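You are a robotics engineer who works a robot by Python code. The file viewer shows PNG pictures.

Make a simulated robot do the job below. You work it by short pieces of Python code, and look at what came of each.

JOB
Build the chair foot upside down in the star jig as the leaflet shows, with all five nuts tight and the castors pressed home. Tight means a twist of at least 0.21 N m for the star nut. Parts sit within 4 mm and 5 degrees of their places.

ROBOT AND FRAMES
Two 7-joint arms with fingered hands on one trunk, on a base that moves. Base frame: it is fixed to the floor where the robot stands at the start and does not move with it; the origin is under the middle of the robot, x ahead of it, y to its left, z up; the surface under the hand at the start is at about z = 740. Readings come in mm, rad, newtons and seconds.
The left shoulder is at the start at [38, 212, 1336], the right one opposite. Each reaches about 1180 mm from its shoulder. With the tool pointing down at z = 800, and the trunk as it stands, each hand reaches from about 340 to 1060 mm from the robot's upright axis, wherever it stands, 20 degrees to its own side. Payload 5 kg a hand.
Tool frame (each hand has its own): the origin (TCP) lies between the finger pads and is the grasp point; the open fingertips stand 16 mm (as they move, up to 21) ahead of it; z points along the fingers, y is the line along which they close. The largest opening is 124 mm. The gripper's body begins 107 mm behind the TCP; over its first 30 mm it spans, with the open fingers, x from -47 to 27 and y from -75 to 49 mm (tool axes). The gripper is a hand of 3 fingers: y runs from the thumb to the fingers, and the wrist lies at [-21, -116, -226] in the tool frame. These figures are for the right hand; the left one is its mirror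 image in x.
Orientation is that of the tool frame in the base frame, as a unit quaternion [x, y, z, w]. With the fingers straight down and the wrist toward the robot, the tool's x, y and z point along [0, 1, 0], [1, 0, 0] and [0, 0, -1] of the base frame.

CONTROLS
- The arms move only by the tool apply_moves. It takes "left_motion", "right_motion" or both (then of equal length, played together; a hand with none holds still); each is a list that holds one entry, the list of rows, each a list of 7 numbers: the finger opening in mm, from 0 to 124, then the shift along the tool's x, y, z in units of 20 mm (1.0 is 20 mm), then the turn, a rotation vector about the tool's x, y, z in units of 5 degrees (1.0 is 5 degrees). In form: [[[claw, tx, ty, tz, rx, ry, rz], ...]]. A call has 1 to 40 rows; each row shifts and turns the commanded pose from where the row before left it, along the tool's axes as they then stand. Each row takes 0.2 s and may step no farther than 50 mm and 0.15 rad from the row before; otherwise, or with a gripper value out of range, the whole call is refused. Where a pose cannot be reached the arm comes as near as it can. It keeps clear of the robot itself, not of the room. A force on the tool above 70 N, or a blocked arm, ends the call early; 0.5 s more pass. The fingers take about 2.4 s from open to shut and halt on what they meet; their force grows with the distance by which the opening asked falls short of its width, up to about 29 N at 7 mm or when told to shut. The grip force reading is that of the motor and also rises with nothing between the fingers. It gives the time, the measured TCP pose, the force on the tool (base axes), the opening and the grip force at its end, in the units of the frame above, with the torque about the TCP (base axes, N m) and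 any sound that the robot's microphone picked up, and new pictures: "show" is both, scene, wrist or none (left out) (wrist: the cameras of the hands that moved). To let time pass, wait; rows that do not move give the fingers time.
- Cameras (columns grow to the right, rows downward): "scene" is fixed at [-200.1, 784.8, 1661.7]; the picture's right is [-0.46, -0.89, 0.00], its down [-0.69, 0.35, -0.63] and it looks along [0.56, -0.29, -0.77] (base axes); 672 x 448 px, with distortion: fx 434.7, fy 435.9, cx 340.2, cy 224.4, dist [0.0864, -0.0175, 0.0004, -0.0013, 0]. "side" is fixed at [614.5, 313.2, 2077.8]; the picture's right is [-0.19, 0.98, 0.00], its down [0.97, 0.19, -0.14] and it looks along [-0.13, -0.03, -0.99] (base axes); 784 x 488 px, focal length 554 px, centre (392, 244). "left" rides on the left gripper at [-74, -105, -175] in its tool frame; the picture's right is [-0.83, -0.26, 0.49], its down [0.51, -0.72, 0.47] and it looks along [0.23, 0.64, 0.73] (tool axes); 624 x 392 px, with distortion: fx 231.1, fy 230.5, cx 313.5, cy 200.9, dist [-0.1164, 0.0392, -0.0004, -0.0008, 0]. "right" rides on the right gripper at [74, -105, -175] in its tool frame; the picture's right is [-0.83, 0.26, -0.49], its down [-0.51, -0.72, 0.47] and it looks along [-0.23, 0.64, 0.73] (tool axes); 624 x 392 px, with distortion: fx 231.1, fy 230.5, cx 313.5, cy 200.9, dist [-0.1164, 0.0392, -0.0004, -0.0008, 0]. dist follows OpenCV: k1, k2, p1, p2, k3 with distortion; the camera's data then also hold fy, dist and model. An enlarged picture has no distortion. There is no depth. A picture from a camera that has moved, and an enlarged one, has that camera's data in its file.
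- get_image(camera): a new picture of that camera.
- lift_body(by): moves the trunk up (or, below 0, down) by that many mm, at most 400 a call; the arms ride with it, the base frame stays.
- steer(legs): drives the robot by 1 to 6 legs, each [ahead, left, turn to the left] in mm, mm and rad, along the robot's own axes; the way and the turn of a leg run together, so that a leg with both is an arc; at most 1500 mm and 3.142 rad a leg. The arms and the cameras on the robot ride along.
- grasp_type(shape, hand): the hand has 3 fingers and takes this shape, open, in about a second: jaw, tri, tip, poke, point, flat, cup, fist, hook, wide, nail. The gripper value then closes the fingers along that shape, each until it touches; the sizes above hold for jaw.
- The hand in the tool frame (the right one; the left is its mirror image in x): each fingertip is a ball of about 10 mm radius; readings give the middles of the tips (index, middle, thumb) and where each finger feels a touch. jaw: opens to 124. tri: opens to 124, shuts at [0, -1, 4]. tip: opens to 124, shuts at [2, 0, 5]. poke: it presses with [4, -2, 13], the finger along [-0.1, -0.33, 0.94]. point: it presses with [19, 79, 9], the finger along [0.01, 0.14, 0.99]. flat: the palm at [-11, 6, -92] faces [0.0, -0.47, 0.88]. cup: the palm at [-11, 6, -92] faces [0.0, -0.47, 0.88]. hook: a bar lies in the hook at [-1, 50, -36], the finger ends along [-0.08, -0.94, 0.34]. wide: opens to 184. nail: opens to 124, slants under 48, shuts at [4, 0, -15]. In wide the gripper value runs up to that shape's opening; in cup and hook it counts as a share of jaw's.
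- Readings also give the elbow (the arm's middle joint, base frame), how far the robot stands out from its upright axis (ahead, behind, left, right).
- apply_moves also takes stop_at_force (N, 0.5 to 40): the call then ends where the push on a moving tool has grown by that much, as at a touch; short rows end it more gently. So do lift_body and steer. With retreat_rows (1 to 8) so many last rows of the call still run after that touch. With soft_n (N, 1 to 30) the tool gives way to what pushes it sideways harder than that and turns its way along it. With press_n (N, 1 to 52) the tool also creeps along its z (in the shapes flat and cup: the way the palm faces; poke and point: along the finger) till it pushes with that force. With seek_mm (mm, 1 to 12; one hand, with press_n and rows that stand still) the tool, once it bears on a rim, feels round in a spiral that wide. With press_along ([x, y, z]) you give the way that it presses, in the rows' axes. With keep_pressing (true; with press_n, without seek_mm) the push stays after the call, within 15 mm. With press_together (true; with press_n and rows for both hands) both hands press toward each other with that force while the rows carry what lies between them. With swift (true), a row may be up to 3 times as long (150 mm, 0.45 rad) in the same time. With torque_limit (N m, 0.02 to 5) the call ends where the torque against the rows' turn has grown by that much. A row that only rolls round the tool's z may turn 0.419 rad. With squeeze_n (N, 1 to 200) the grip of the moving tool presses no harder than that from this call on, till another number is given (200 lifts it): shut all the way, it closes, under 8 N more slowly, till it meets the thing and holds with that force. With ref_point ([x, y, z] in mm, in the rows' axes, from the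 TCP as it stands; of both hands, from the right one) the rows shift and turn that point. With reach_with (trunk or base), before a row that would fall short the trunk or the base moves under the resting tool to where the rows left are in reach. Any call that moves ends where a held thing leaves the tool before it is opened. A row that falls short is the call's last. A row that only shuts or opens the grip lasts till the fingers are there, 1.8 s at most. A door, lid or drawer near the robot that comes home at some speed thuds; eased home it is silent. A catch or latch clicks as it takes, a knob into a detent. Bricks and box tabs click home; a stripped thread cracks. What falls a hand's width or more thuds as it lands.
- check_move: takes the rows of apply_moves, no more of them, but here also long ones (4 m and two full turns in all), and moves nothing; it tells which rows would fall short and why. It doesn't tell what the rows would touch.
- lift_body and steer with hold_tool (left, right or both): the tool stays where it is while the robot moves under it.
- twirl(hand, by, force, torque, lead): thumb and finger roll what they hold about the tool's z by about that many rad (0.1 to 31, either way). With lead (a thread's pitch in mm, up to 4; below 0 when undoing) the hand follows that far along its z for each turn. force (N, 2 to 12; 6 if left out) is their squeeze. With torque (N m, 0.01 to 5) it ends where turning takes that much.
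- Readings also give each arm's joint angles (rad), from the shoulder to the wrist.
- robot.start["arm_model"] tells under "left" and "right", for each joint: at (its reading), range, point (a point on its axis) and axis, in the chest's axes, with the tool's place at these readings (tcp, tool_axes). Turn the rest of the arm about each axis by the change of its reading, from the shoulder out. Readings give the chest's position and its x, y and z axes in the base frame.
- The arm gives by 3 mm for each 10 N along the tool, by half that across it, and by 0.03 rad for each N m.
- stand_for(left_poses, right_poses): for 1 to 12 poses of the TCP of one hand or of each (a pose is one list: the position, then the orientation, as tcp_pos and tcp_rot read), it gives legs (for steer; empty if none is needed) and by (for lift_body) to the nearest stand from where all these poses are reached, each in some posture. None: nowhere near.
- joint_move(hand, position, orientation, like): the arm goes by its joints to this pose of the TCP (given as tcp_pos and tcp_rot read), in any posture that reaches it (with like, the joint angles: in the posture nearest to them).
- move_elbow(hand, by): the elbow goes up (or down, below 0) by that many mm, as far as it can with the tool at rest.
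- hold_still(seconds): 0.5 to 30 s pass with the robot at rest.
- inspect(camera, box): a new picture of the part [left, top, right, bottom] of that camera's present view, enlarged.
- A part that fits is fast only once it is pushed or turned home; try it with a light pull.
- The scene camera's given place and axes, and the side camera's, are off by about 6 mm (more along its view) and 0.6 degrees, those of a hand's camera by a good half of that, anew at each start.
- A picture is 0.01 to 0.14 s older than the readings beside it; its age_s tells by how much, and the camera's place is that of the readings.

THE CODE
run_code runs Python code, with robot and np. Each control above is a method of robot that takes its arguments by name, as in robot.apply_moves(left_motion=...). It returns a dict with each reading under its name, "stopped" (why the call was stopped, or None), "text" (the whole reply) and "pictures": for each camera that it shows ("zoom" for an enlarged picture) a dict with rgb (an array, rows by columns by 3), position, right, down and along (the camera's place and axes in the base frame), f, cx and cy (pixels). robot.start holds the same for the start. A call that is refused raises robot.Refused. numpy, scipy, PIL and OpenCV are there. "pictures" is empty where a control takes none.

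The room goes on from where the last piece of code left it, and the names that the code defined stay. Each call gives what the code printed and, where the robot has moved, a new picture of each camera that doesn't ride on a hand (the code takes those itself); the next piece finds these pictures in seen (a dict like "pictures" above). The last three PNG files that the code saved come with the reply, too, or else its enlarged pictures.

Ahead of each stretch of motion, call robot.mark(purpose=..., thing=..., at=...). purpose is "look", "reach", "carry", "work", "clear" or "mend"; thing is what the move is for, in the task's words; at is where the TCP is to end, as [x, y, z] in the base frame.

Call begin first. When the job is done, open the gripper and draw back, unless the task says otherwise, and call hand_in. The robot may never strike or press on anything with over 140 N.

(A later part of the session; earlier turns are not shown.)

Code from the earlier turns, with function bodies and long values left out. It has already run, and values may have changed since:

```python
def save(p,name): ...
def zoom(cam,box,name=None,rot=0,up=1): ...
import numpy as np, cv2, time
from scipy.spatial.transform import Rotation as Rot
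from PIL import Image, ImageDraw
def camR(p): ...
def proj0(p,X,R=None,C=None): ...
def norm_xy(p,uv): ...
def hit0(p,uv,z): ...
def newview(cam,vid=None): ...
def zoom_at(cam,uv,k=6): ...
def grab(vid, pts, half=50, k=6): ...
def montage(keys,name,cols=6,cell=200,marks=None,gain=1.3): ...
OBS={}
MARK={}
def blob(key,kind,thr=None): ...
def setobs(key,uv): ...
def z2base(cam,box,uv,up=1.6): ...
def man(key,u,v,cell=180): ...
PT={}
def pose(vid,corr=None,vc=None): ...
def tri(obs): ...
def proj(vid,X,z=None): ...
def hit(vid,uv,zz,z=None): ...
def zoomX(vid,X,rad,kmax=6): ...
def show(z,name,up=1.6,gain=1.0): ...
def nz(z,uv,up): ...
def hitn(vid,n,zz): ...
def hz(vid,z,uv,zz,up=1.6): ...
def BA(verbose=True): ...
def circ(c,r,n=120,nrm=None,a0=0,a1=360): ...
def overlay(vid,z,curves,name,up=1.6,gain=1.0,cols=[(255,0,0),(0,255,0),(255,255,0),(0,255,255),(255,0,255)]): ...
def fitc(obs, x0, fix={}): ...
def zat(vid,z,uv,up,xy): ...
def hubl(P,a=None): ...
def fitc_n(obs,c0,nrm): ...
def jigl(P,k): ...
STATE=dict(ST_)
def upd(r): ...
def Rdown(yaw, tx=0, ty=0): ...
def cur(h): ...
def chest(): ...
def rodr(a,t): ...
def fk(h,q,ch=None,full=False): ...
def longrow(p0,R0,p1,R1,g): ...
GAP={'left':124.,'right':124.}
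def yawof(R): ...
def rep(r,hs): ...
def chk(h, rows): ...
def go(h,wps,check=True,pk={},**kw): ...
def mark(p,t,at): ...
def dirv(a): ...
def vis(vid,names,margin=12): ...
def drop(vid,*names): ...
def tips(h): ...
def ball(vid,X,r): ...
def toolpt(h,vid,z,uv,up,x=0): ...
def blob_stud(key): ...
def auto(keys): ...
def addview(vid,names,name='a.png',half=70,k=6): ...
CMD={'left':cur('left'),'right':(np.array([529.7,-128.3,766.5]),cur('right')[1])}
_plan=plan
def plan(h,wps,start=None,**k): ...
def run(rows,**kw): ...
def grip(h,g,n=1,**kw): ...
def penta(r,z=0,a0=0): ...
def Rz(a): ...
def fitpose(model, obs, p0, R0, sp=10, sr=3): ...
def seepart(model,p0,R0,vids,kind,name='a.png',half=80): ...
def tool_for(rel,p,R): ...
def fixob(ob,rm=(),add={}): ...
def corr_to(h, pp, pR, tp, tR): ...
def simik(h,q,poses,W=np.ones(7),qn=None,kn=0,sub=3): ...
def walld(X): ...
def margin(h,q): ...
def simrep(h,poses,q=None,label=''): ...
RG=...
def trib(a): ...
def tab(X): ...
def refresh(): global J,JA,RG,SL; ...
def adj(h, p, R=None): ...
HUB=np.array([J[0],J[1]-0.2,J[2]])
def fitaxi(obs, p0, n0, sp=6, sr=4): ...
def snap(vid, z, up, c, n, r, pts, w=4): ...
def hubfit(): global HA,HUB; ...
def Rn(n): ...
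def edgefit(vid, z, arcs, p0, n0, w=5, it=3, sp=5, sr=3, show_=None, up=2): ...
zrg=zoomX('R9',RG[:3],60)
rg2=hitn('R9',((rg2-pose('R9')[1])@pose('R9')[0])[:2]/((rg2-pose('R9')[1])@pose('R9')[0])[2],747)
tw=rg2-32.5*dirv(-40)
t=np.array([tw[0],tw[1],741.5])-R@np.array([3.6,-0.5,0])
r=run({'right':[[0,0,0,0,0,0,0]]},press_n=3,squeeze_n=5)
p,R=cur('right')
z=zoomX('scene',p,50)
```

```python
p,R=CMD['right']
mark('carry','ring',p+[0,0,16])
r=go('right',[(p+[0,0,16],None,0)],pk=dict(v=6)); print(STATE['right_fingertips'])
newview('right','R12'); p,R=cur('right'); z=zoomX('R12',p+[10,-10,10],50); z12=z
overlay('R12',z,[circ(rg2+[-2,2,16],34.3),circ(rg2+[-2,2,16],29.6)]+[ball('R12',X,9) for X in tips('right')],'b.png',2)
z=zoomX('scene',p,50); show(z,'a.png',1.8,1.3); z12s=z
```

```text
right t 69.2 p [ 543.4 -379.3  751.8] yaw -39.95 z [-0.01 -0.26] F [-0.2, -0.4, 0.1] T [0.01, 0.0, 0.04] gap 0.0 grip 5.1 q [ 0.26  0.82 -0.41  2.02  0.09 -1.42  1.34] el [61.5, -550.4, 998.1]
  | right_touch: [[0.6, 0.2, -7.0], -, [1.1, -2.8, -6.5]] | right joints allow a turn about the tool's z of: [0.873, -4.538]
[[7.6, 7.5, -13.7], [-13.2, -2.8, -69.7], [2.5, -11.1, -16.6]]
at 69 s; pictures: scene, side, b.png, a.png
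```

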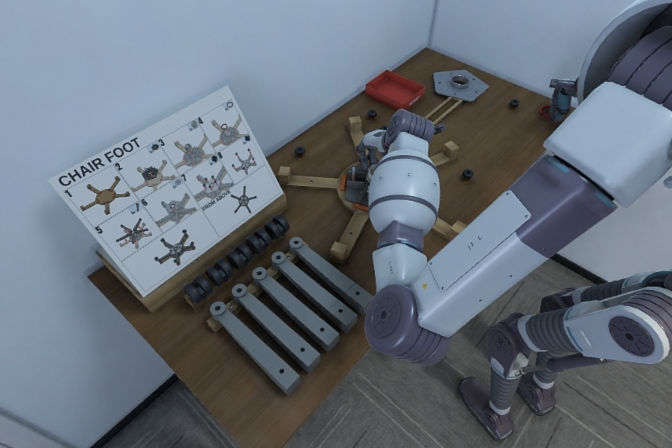

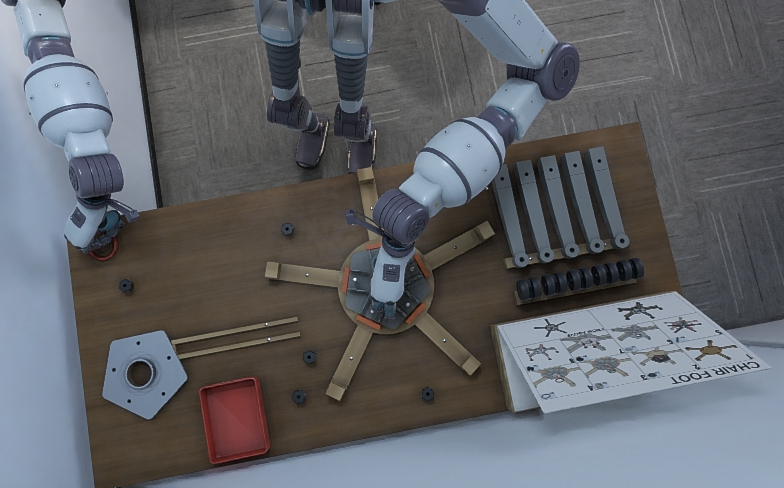

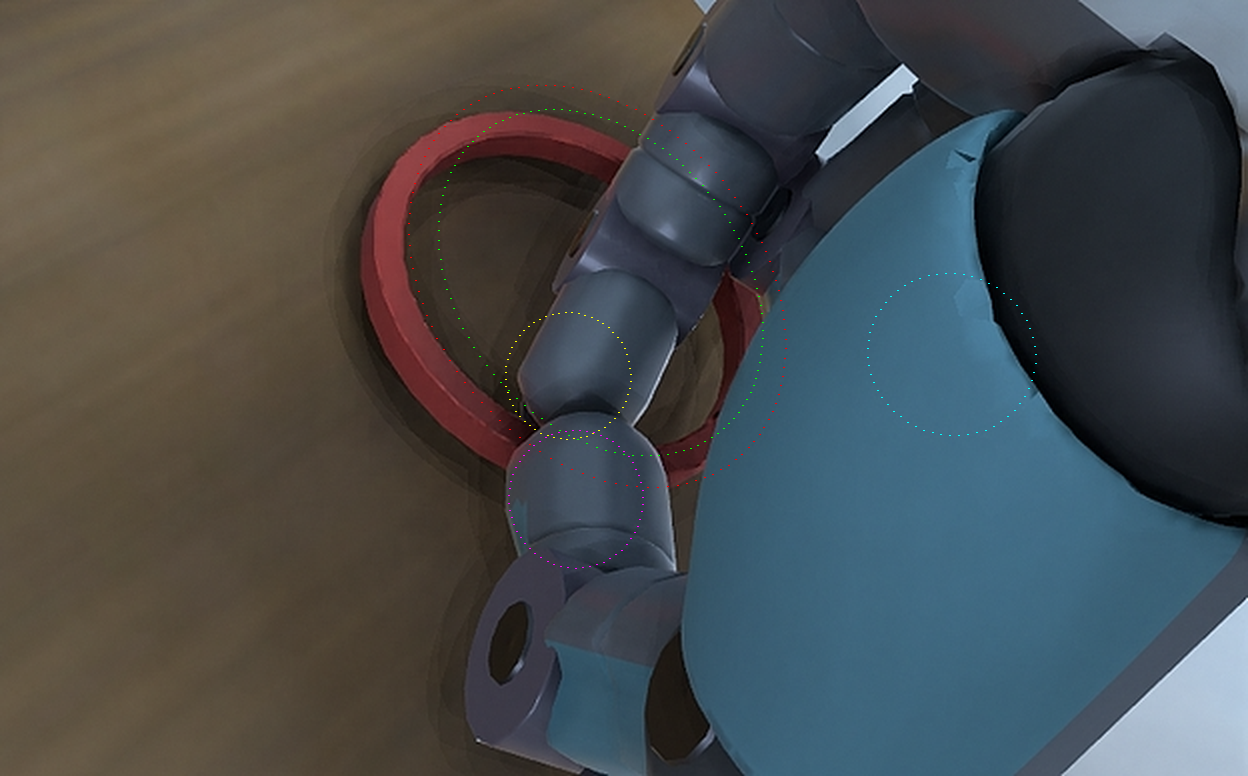

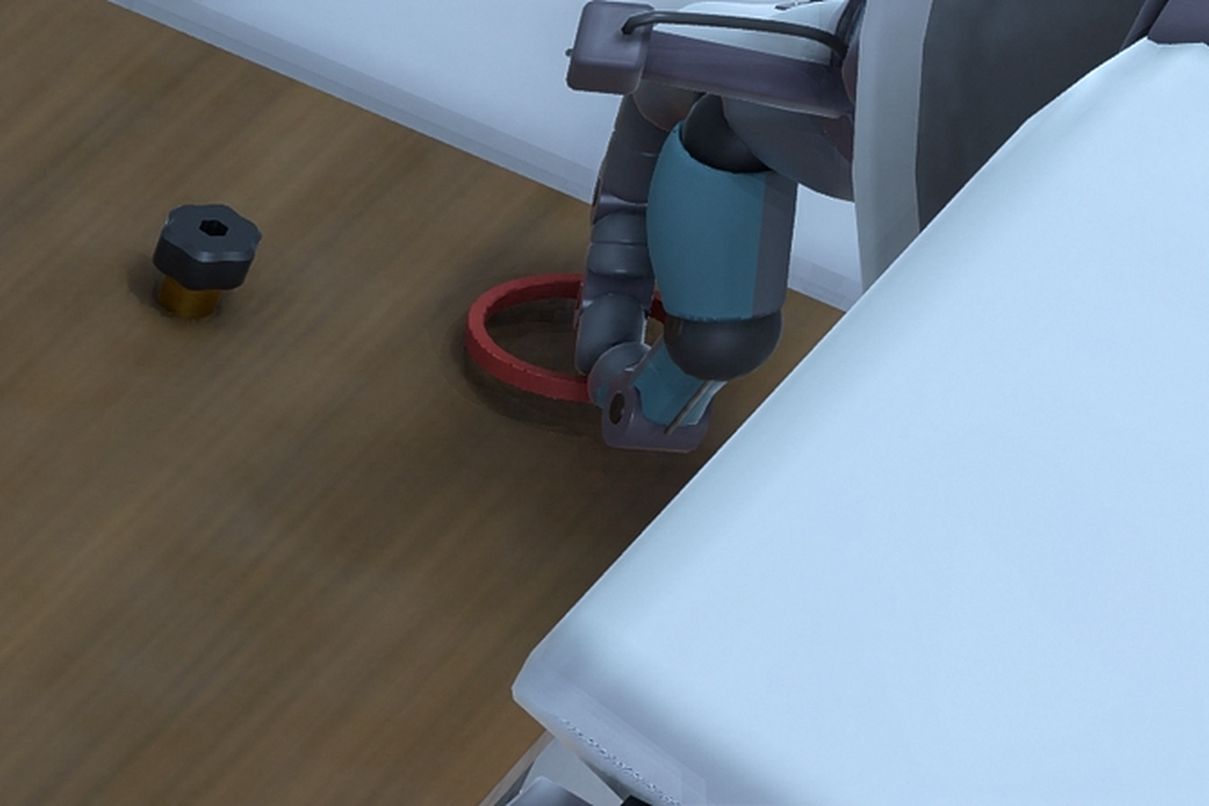

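```python
LEGS=[(PT['l%d'%i].copy(),PT['t%d'%i].copy()) for i in range(5)]; print(LEGS[0],LEGS[4])
SG=72.
def leggrasp(i): 
    a,b=LEGS[i]; d=np.degrees(np.arctan2(*(b-a)[1::-1])); return np.r_[(a+SG*dirv(d))[:2],778],d
def yawpath(p0,y0,p1,y1,n=None):
    n=n or int(abs(y1-y0)//80+1); return [(p0+(p1-p0)*k/n,Rdown(y0+(y1-y0)*k/n),None,0) for k in range(1,n+1)]
def simleg(h,q,start,y0,i,ypick,dirT,yplace,label=''):
    g,d=leggrasp(i); t=HUB+(70+SG)*dirv(dirT)+[0,0,46]
    w=[(start[0]+[0,0,70],None,None,0)]+yawpath(start[0]+[0,0,70],y0,g+[0,0,90],ypick)+[(g,None,None,0),(g+[0,0,110],None,None,0)]+yawpath(g+[0,0,110],ypick,t+[0,0,90],yplace)+[(t,None,None,0)]
    _,P=_plan(h,w,start=start,g0=40); q=simrep(h,P,q=q,label=label); return q,(t,Rdown(yplace))
for dT in (57.4,129.4,-14.6,-86.6,201.4,-158.6):
    simleg('left',STATE['left_joint angles'],CMD['left'],7.3,4,-68.6,dT,dT-90,'A %d'%dT)
for dT in (-86.6,-158.6):
    simleg('left',STATE['left_joint angles'],CMD['left'],7.3,0,111.4,dT,dT+90,'B left %d'%dT)
    simleg('right',[0.79,-0.03,-1.14,1.6,-0.01,-1.39,0.81],(np.array([549,300,780.]),Rdown(22)),22,0,111.4,dT,dT+90,'B right %d'%dT)
```

```text
(array([235.73, 518.27, 780.15]), array([422.08, 591.22, 797.19])) (array([148.02, 741.92, 780.15]), array([334.45, 814.77, 797.2 ]))
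A 57 side wall: elbow 1203 wrist 849; back wall wrist 296; elbow zmin 983; joint margin 0.01 (j1); err 0.0 end q [-1.14  1.99  0.65  1.75  1.31 -0.14  0.19] elbow [ 253.  640. 1338.]
A 129 side wall: elbow 1203 wrist 849; back wall wrist 465; elbow zmin 983; joint margin 0.03 (j1); err 0.0 end q [ 0.01  1.05 -0.31  2.26  0.15 -1.41  1.51] elbow [   4.  621. 1089.]
A -14 side wall: elbow 1029 wrist 786; back wall wrist 138; elbow zmin 983; joint margin 0.00 (j1); err 77.9 end q [-1.15  2.45  0.74  1.34  2.74 -0.84 -1.93] elbow [ 423.  497. 1361.]
A -86 side wall: elbow 972 wrist 620; back wall wrist 252; elbow zmin 983; joint margin 0.00 (j1); err 89.2 end q [-1.15  2.57  0.81  1.59  2.23 -1.2  -2.35] elbow [ 453.  450. 1367.]
A 201 side wall: elbow 724 wrist 681; back wall wrist 465; elbow zmin 858; joint margin 0.00 (j2); err 62.7 end q [ 0.15 -0.4   0.05  2.14 -1.11 -1.93  1.42] elbow [ 16.  26. 893.]
A -158 side wall: elbow 977 wrist 677; back wall wrist 375; elbow zmin 983; joint margin 0.00 (j1); err 41.7 end q [-1.15  2.57  0.66  2.14  1.4  -1.39 -2.72] elbow [ 451.  453. 1363.]
B left -86 side wall: elbow 1054 wrist 718; back wall wrist 469; elbow zmin 895; joint margin 0.00 (j6); err 55.2 end q [ 0.3   0.45 -0.43  2.15  0.04 -1.42  0.65] elbow [ 78. 404. 898.]
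B right -86 side wall: elbow 373 wrist 677; back wall wrist 462; elbow zmin 914; joint margin 0.00 (j2); err 0.0 end q [ 0.73  0.19 -1.09  1.87 -0.07 -1.58  1.04] elbow [ 260. -271.  914.]
B left -158 side wall: elbow 1125 wrist 849; back wall wrist 469; elbow zmin 913; joint margin 0.00 (j4); err 47.5 end q [ 0.19  1.12 -0.46  2.19  1.22 -0.86 -0.59] elbow [  49.  634. 1109.]
B right -158 side wall: elbow 463 wrist 777; back wall wrist 462; elbow zmin 905; joint margin 0.00 (j2); err 89.5 end q [ 0.23 -0.4  -0.83  1.57 -1.05 -2.01  1.69] elbow [ 39.  -1. 905.]
at 69 s; pictures: none, as the robot has not moved
```

```python
def legw(start,y0,i,ypick,dirT,yplace):
    g,d=leggrasp(i); t=HUB+(70+SG)*dirv(dirT)+[0,0,46]
    return [(start+[0,0,70],None,None,0)]+yawpath(start+[0,0,70],y0,g+[0,0,90],ypick)+[(g,None,None,0),(g+[0,0,110],None,None,0)]+yawpath(g+[0,0,110],ypick,t+[0,0,90],yplace)+[(t,None,None,0)],t
def chkw(h,w,full=False):
    p,R=CMD[h]; rows=[]
    for q in w:
        R1=R if q[1] is None else q[1]; rows.append([float(x) for x in longrow(p,R,q[0],R1,40)]); p,R=np.array(q[0]),R1
    t=robot.check_move(**{h+'_motion':[rows]})['text']; return (t if full else t.split('\n')[0][:260]),len(rows)
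for i in (4,0):
  for dT in (57.4,129.4,-14.6,-86.6,201.4,-158.6):
    print(i,dT,chkw('left',legw(CMD['left'][0],7.3,i,-68.6,dT,dT-90)[0]))
for i in (0,4):
  for dT in (-86.6,-158.6): print('B',i,dT,chkw('left',legw(CMD['left'][0],7.3,i,111.4,dT,dT+90)[0]))
```

```text
4 57.4 ('every row is in reach', 6)
4 129.4 ('every row is in reach', 7)
4 -14.6 ('every row is in reach', 6)
4 -86.6 ('every row is in reach', 7)
4 201.4 ('left hand would fall short: row 6, 7, 8 (row 6: joint 4 at its end (1 is at the shoulder); short by 54.0 mm and 0.314 rad; the last pose is in reach with the trunk moved by -50.0 mm; with reach_with the robot looks for a place from which the rows are in reach)', 8)
4 -158.6 ('left hand would fall short: row 8 (row 8: joint 1, 2 at its end (1 is at the shoulder); short by 43.0 mm and 0.0 rad; the last pose is in reach with the trunk moved by -50.0 mm; with reach_with the robot looks for a place from which the rows are in reach)', 8)
0 57.4 ('every row is in reach', 6)
0 129.4 ('every row is in reach', 7)
0 -14.6 ('every row is in reach', 6)
0 -86.6 ('every row is in reach', 7)
0 201.4 ('left hand would fall short: row 6, 7, 8 (row 6: joint 4 at its end (1 is at the shoulder); short by 72.0 mm and 0.698 rad; the last pose is in reach with the trunk moved by -50.0 mm; with reach_with the robot looks for a place from which the rows are in reach)', 8)
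0 -158.6 ('every row is in reach', 8)
B 0 -86.6 ('every row is in reach', 8)
B 0 -158.6 ('left hand would fall short: row 6, 7, 8 (row 6: joint 4 at its end (1 is at the shoulder); short by 29.0 mm and 0.297 rad; another posture of the arm reaches the last pose; with reach_with the robot looks for a place from which the rows are in reach)', 9)
B 4 -86.6 ('every row is in reach', 8)
B 4 -158.6 ('every row is in reach', 9)
at 69 s; pictures: scene, side
```

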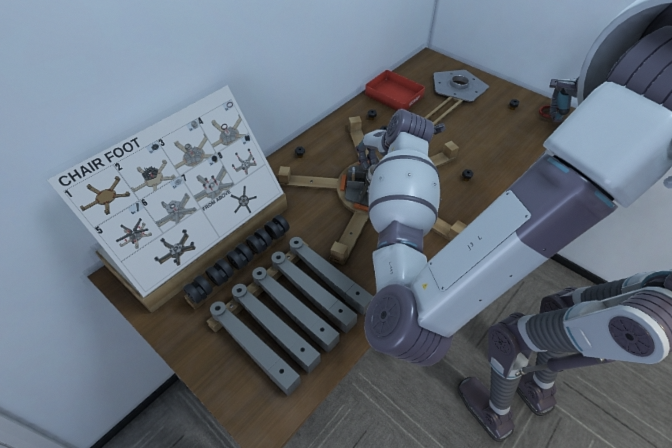

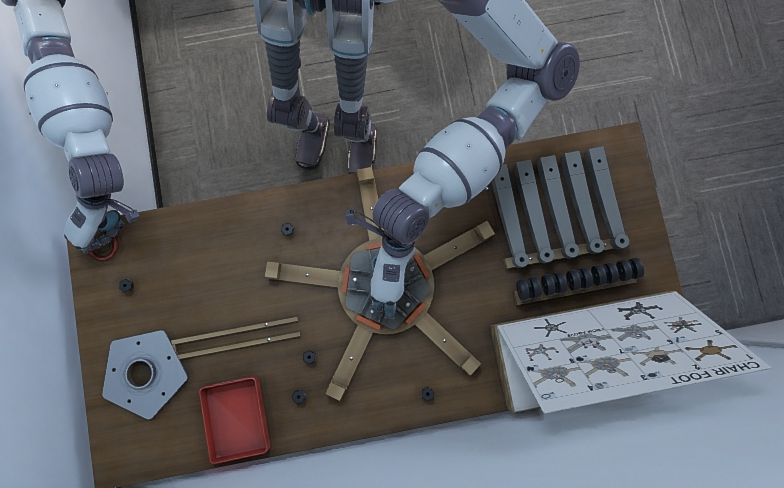

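```python
g,d=leggrasp(4); print(g,d)
p,R=CMD['left']
rl,PL=plan('left',[(p+[0,0,75],None,64,40),(np.array([g[0]+60,g[1]-90,900]),Rdown(90),50,80),(np.r_[g[:2],830],Rdown(d+90),48)])
p,R=CMD['right']
rr,PR=plan('right',[(p+[0,0,50],None,0)],v=8)
print(chk('left',rl),len(rl),len(rr)); simrep('left',PL)
mark('clear','sleeve',np.r_[g[:2],830])
r=run({'left':rl,'right':rr}); print(STATE['right_fingertips'],STATE['left_fingertips'])
newview('right','R13'); p,R=cur('right'); z13=zoomX('R13',p+[10,-10,10],50); show(z13,'b.png',2)
z13s=zoomX('side',p,50); show(z13s,'a.png',1.6,1.3); z13c=zoomX('scene',p,50); show(z13c,'c.png',1.6,1.3)
```

```text
[215.08 768.12 778.  ] 21.34547284688846
every row is in reach 18 9
 side wall: elbow 1203 wrist 849; back wall wrist 469; elbow zmin 983; joint margin 0.12 (j4); err 0.0 end q [-0.34  0.56  0.77  2.    0.15 -1.74  1.49] elbow [-169.  485. 1000.]
left t 73.3 p [217.  765.9 827.9] yaw 111.20 z [-0.07 -0.25] F [0.1, -0.5, -1.3] T [0.02, 0.0, 0.02] gap 49.4 grip 0.2 q [-0.32  0.54  0.77  2.    0.14 -1.74  1.47] el [-166.1, 478.0, 995.1]
right t 73.3 p [ 543.1 -378.8  801.1] yaw -39.95 z [-0.16 -0.2 ] F [0.5, -0.4, 1.0] T [-0.03, -0.02, 0.02] gap 0.0 grip 4.7 q [ 0.28  0.85 -0.38  2.1   0.15 -1.5   1.33] el [72.8, -564.8, 1014.0]
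  | right_touch: [[0.8, 0.0, -7.0], -, [0.9, -3.0, -7.1]] | left joints allow a turn about the tool's z of: [4.712, -0.349] | right joints allow a turn about the tool's z of: [0.698, -4.538]
[[7.6, 7.5, -13.7], [-13.2, -2.8, -69.7], [2.5, -11.1, -16.6]] [[-7.2, 33.8, 5.0], [15.4, 34.6, 5.2], [-0.1, -35.3, 2.8]]
at 73 s; pictures: scene, side, b.png, a.png, c.png
```

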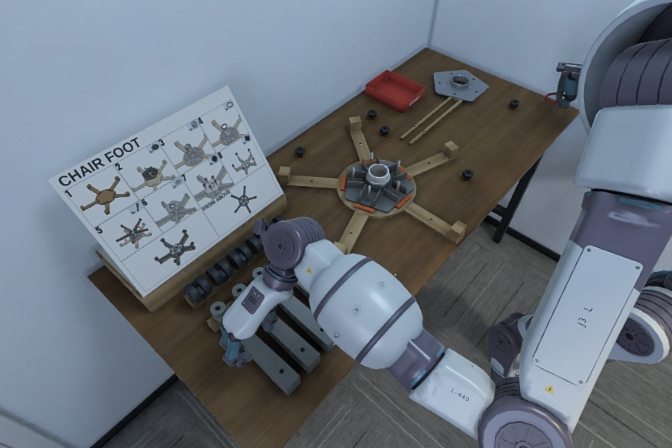

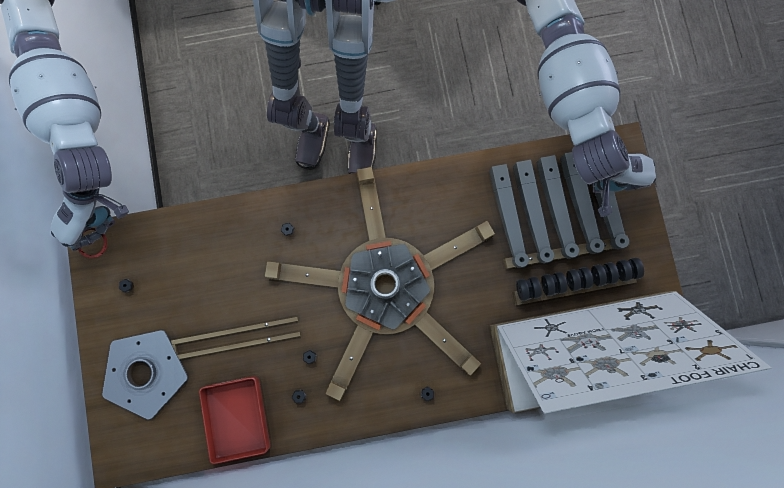

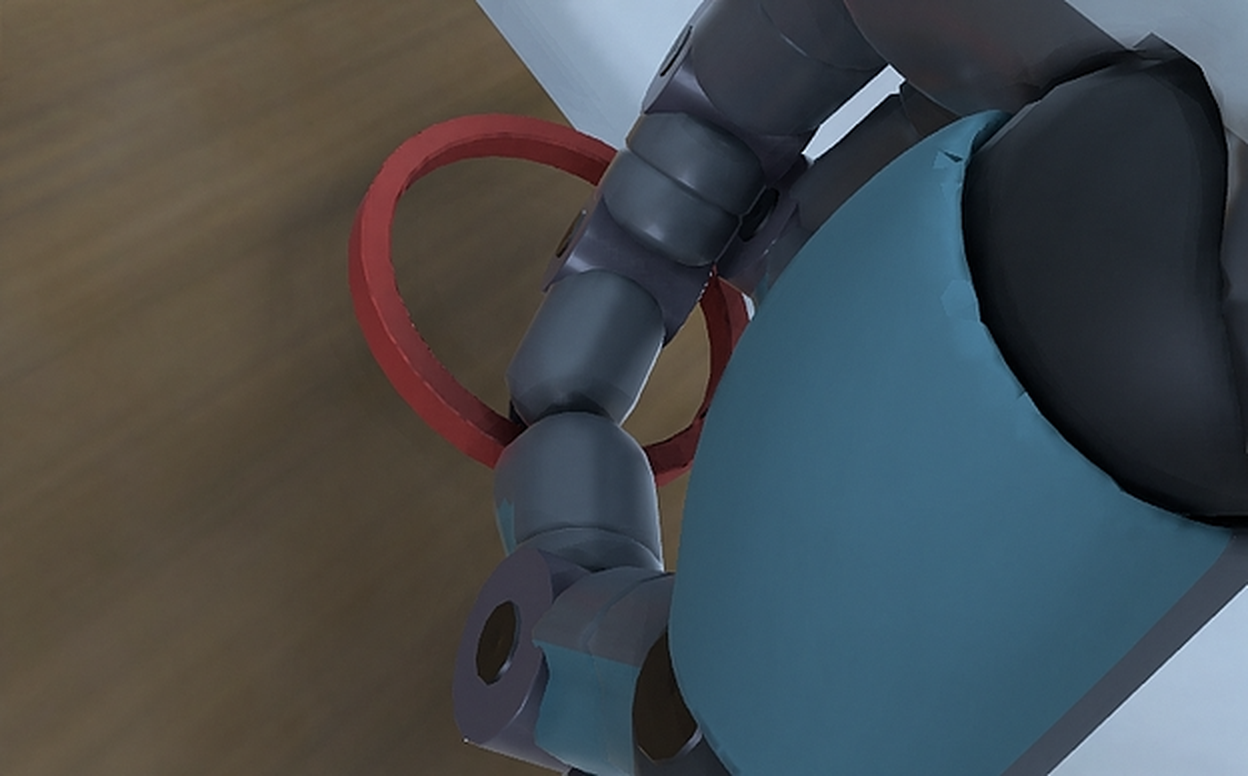

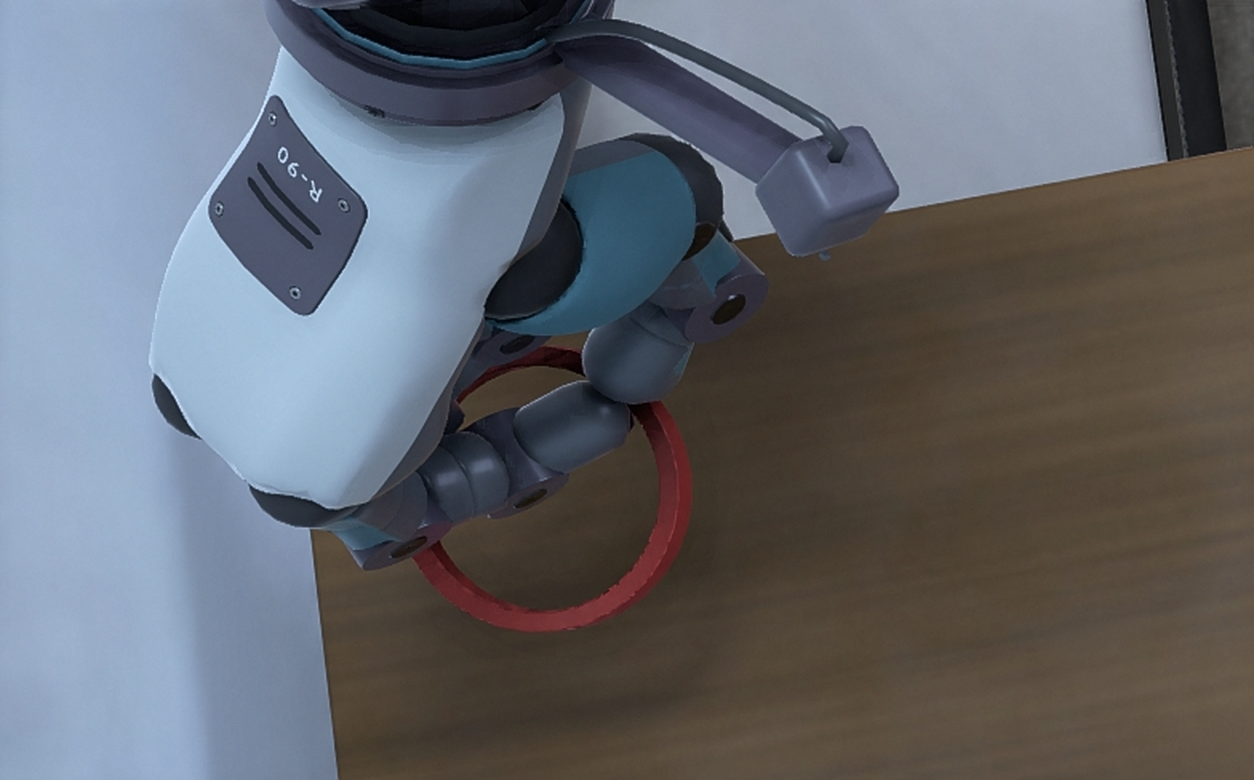

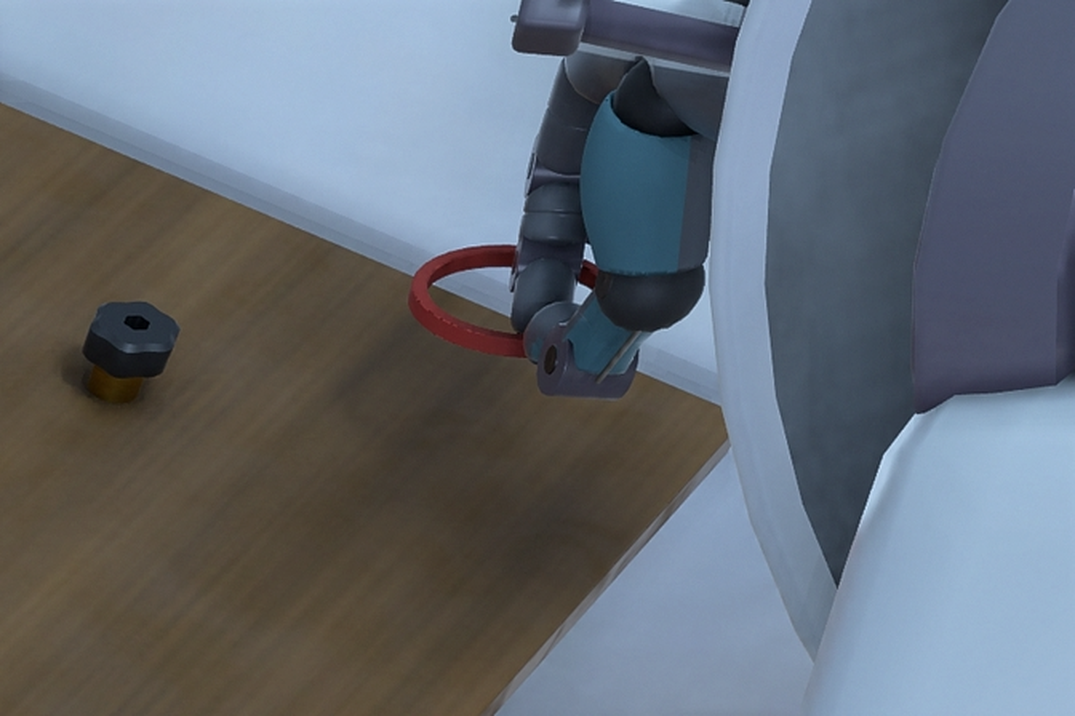

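```python
p,R=cur('right'); c0=p+R@np.array([4,30,0]); n0=np.array([0.08,-0.05,1]); n0/=np.linalg.norm(n0)
ob=[('R13',z13,2,7,29.6,[(391,240),(410,315),(460,380)]),('R13',z13,2,7,34.3,[(361,240),(400,149),(490,114),(580,133)]),('R13',z13,2,0,29.6,[(490,157),(560,170)]),('R13',z13,2,0,34.3,[(349,260),(400,395),(460,445)]),
    ('side',z13s,1.6,0,34.3,[(692,490),(670,566)]),('side',z13s,1.6,7,34.3,[(450,598),(520,630)]),('side',z13s,1.6,7,29.6,[(658,490),(630,565)]),('scene',z13c,1.6,0,34.3,[(470,351),(430,333)]),('scene',z13c,1.6,7,34.3,[(480,246),(435,259)])]
rp,rn=fitaxi(ob,c0,n0,sp=10,sr=10)
relR=(R.T@(rp-p),R.T@rn); print('in tool',relR)
overlay('R13',z13,[circ(rp+rn*7,29.6,nrm=rn),circ(rp+rn*7,34.3,nrm=rn),circ(rp,29.6,nrm=rn),circ(rp,34.3,nrm=rn)],'a.png',2)
for k in [k for k in OBS if k[1][0]=='v']: OBS.pop(k)
def remeasure_hub(name='b.png'):
    K=grab('side',vis('side',['v%d'%i for i in range(5)]),half=30)+grab('scene',vis('scene',['v%d'%i for i in range(5)]),half=30); auto(K); montage(K,name,cols=5,cell=180,marks=MARK)
    V=np.array([hitn('side',OBS[('side','v%d'%i)],818.0) for i in range(5)]); c=V.mean(0); print('studs',c,np.linalg.norm(V-c,axis=1),np.degrees(np.arctan2(*(V-c)[:,1::-1].T))%72)
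    for i in range(5): PT['v%d'%i]=V[i]
    for k in K: OBS.pop(k,None)
    hubfit()
remeasure_hub()
zsl=zoomX('side',HUB+[0,0,60],45)
slp,_=edgefit('side',zsl,[(0,24.75,0,355),(0,28.7,0,355)],HUB+[0,0,60],[0,0,1.],w=8,sr=0.05,sp=1.0,show_='c.png',up=1.6)
```

```text
res 1.3 p [ 569.82 -390.91  799.83] tilt [ 8.78 -0.16] sd [0.15 0.24 0.33 0.86 0.79]
in tool (array([ 7.88, 28.26,  1.24]), array([ 0.09,  0.12, -0.99]))
none ('scene', 'v0')
none ('scene', 'v1')
studs [536.07 290.91 818.  ] [70.03 70.01 70.05 70.   70.04] [57.46 57.47 57.45 57.48 57.46]
hub [536.07 290.91 752.  ] 57.46462888343482 [70.03 70.01 70.05 70.   70.04]
res 0.36 p [536.61 290.42 818.56] tilt [0. 0.] sd [0.06 0.04 0.77 0.05 0.05]
at 73 s; pictures: a.png, b.png, c.png
```

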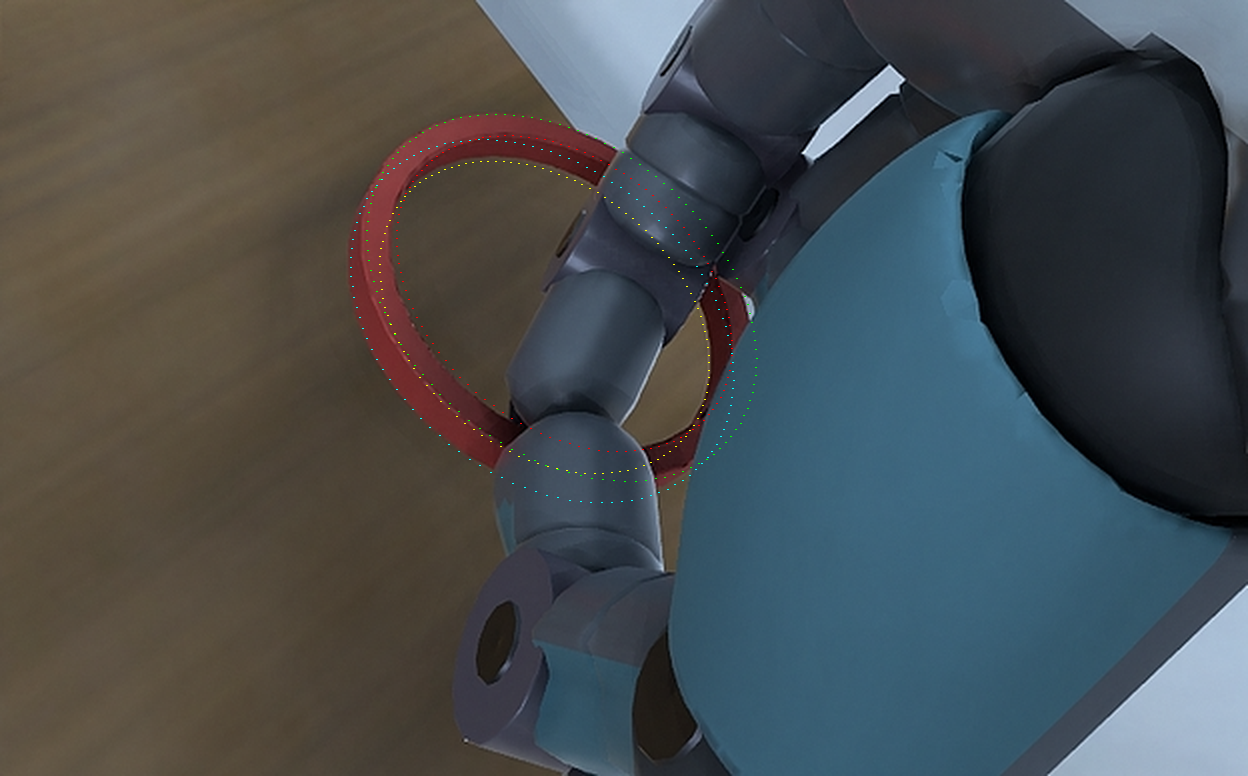

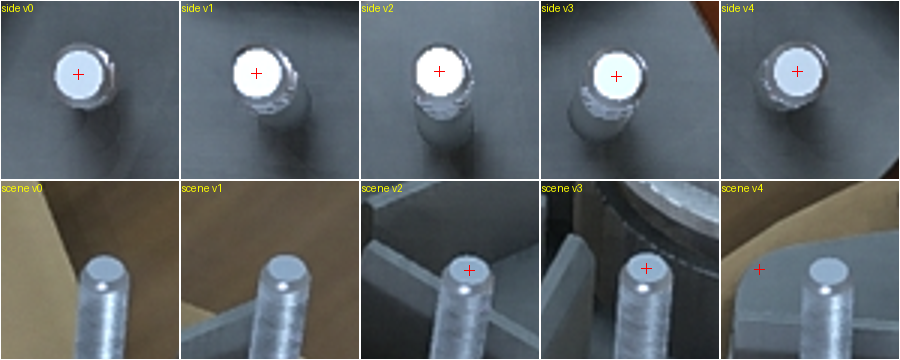

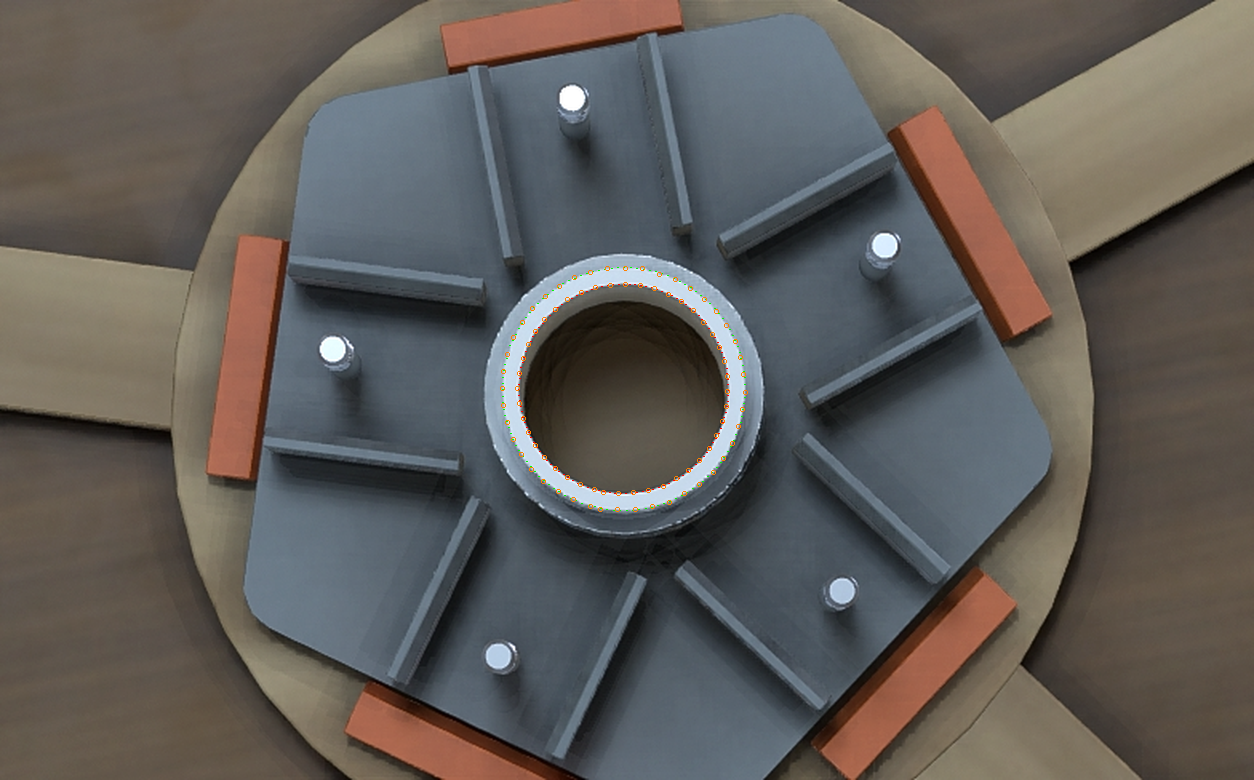

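```python
def edgefit2(items,p0,n0,w=5,it=3,sp=5,sr=3,names=None):
    # items: (vid,zoom,up,arcs)
    import io,contextlib
    p,n=np.array(p0,float),np.array(n0,float)
    for k in range(it):
        ob=[]
        for vid,z,up,arcs in items:
            for zl,r,a0,a1 in arcs:
                uv=proj(vid,circ(p+n*zl,r,max(4,int(abs(a1-a0)/10)),n,a0,a1),z)*up-0.5
                ob.append((vid,z,up,zl,r,snap(vid,z,up,p+n*zl,n,r,uv,w if k==0 else max(3,w/2))))
        if k<it-1:
            with contextlib.redirect_stdout(io.StringIO()): p,n=fitaxi(ob,p,n,sp,sr)
        else: p,n=fitaxi(ob,p,n,sp,sr)
    if names:
        for (vid,z,up,arcs),nm in zip(items,names):
            im=overlay(vid,z,[circ(p+n*zl,r,nrm=n) for zl,r,_,_ in arcs],nm,up,1.2); d=ImageDraw.Draw(im)
            for o in ob:
                if o[0]==vid:
                    for u,v in o[5]: d.ellipse([u-2,v-2,u+2,v+2],outline=(255,128,0))
            im.save(nm)
    return p,n
zsc=zoomX('scene',HUB+[0,0,60],45)
slp,_=edgefit2([('scene',zsc,2,[(0,24.75,0,355),(0,28.7,-100,40)]),('side',zsl,1.6,[(0,24.75,0,355),(0,28.7,0,355)])],HUB+[0.5,-0.5,60],[0,0,1.],w=5,sr=0.05,names=['b.png'])
for T in (6,7):
  for ri,ro in ((29.6,34.3),(29.75,34.5)):
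    ob2=[(v,z_,u,T if zl else 0,ri if r<30 else ro,snap(v,z_,u,rp+rn*zl,rn,r,pts,3)) for v,z_,u,zl,r,pts in ob]
    print(T,ri,end=' '); a,b=fitaxi(ob2,rp,rn,sp=10,sr=10)
T=6; ob2=[(v,z_,u,T if zl else 0,r,snap(v,z_,u,rp+rn*zl,rn,r,pts,3)) for v,z_,u,zl,r,pts in ob]; rp,rn=fitaxi(ob2,rp,rn,sp=10,sr=10)
overlay('R13',z13,[circ(rp+rn*6,29.6,nrm=rn),circ(rp+rn*6,34.3,nrm=rn),circ(rp,29.6,nrm=rn),circ(rp,34.3,nrm=rn)],'a.png',2)
overlay('side',z13s,[circ(rp+rn*6,29.6,nrm=rn),circ(rp+rn*6,34.3,nrm=rn),circ(rp,29.6,nrm=rn),circ(rp,34.3,nrm=rn)],'c.png',1.6,1.3)
```

```text
res 0.42 p [536.19 290.24 812.34] tilt [-0.07  0.14] sd [0.04 0.04 0.06 0.05 0.06]
6 29.6 res 0.88 p [ 570.25 -390.6   800.73] tilt [8.92 0.37] sd [0.17 0.23 0.28 0.58 0.54]
6 29.75 res 0.88 p [ 570.12 -390.78  800.76] tilt [9.13 0.37] sd [0.17 0.23 0.28 0.6  0.56]
7 29.6 res 1.3 p [ 570.   -390.48  800.55] tilt [10.11  0.28] sd [0.16 0.19 0.27 0.7  0.67]
7 29.75 res 1.28 p [ 569.88 -390.66  800.6 ] tilt [10.38  0.35] sd [0.17 0.19 0.27 0.75 0.72]
res 0.88 p [ 570.25 -390.6   800.73] tilt [8.92 0.37] sd [0.17 0.23 0.28 0.58 0.54]
at 73 s; pictures: b.png, a.png, c.png
```

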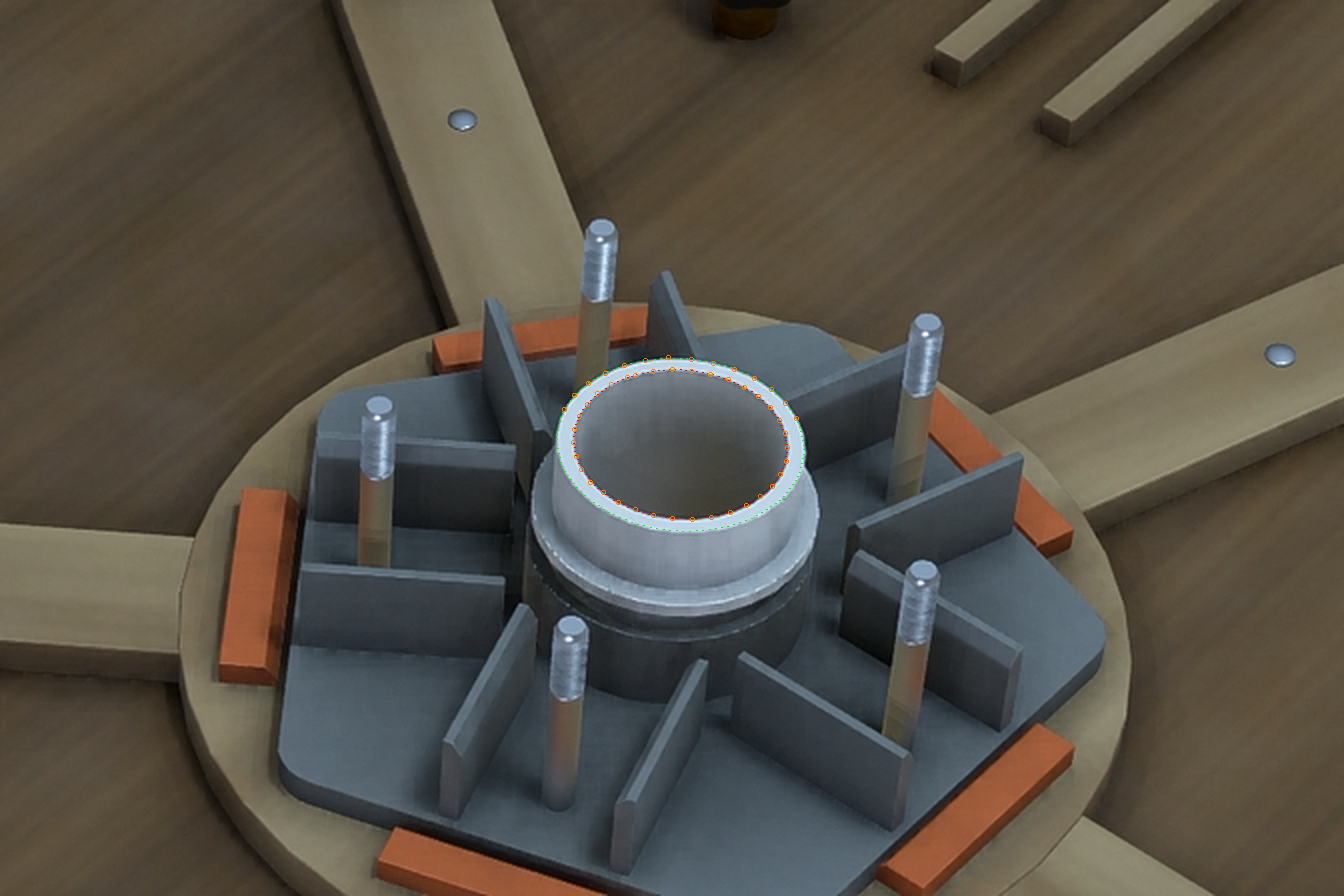

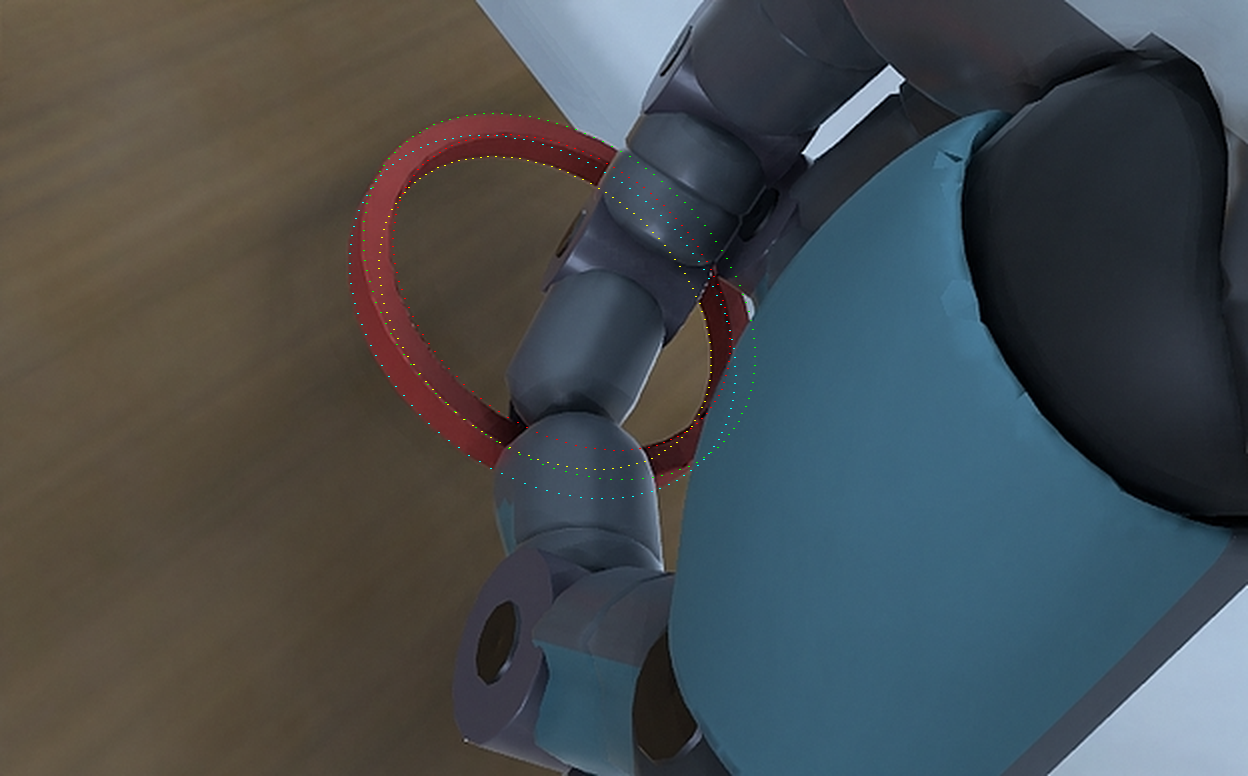

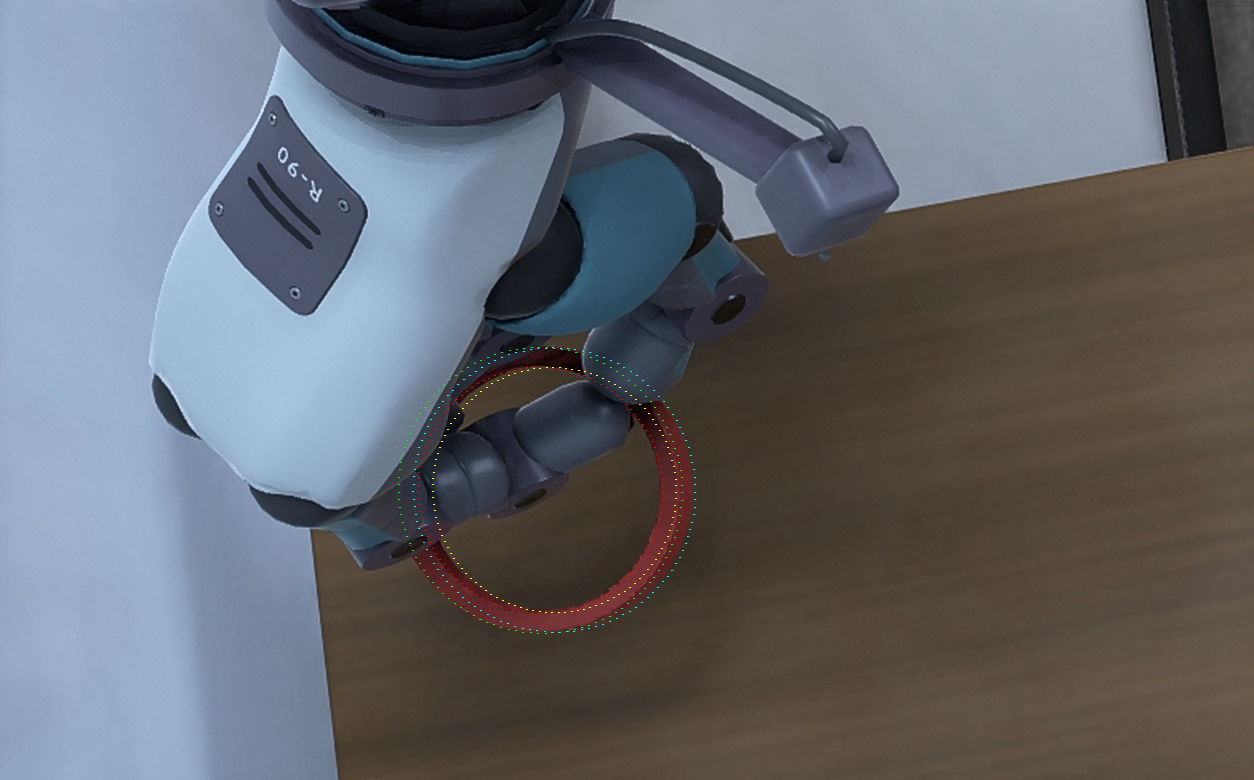

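```python
p,R=cur('right'); relR=(R.T@(rp-p),R.T@rn); pin=np.array([0.9,-1.5,-7.])
Rt=Rdown(20); n1=Rt@relR[1]; dfar=Rt@(relR[0]-pin); dfar[2]=0; dfar/=np.linalg.norm(dfar)
nd=np.sin(np.radians(7))*dfar+[0,0,np.cos(np.radians(7))]
ax=np.cross(n1,nd); Rt=Rot.from_rotvec(ax/np.linalg.norm(ax)*np.arcsin(np.linalg.norm(ax))).as_matrix()@Rt
tp=slp+0.8*dfar+[0,0,12]-Rt@relR[0]; print(tp,dfar,Rt[:,2]*57.3)
p=CMD['right'][0]
rr,PR=plan('right',[(p+[0,30,65],None,0,60),(tp+[0,-20,45],Rt,0,40),(tp,Rt,0)],v=30,w=0.1,acc=0.25)
print(chk('right',rr)); simrep('right',PR)
mark('carry','ring',tp)
r=run({'right':rr})
def ringlook(vid):
    newview('right',vid); p,R=cur('right'); c=p+R@relR[0]; n=R@relR[1]
    Z=[(vid,zoomX(vid,c,45),2),('side',zoomX('side',c,45),1.6),('scene',zoomX('scene',c,45),2)]
    for (v,z,u),nm in zip(Z,'abc'): overlay(v,z,[circ(c+n*6,29.6,nrm=n),circ(c+n*6,34.3,nrm=n),circ(slp,24.75)],nm+'.png',u,1.2)
    return Z,c,n
Z,c,n=ringlook('R14')
```

```text
[512.9  273.3  824.17] [0.83 0.56 0.  ] [ -1.5    3.76 -57.16]
every row is in reach
 side wall: elbow 168 wrist 264; back wall wrist 506; elbow zmin 918; joint margin 0.25 (j4); err 0.0 end q [ 0.78  0.05 -1.14  1.8   0.03 -1.48  0.9 ] elbow [ 279. -202.  921.]
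right t 79.0 p [510.4 274.5 822.9] yaw 19.48 z [-1.46  3.69] F [-0.1, -0.1, -0.2] T [-0.02, 0.02, -0.01] gap 0.0 grip 5.5 q [ 0.77  0.04 -1.14  1.8   0.02 -1.48  0.9 ] el [276.5, -200.5, 918.9]
  | right_touch: [[1.7, 0.2, -6.8], -, [0.4, -2.5, -7.7]] | right joints allow a turn about the tool's z of: [1.222, -4.014]
at 79 s; pictures: scene, side, a.png, b.png, c.png
```

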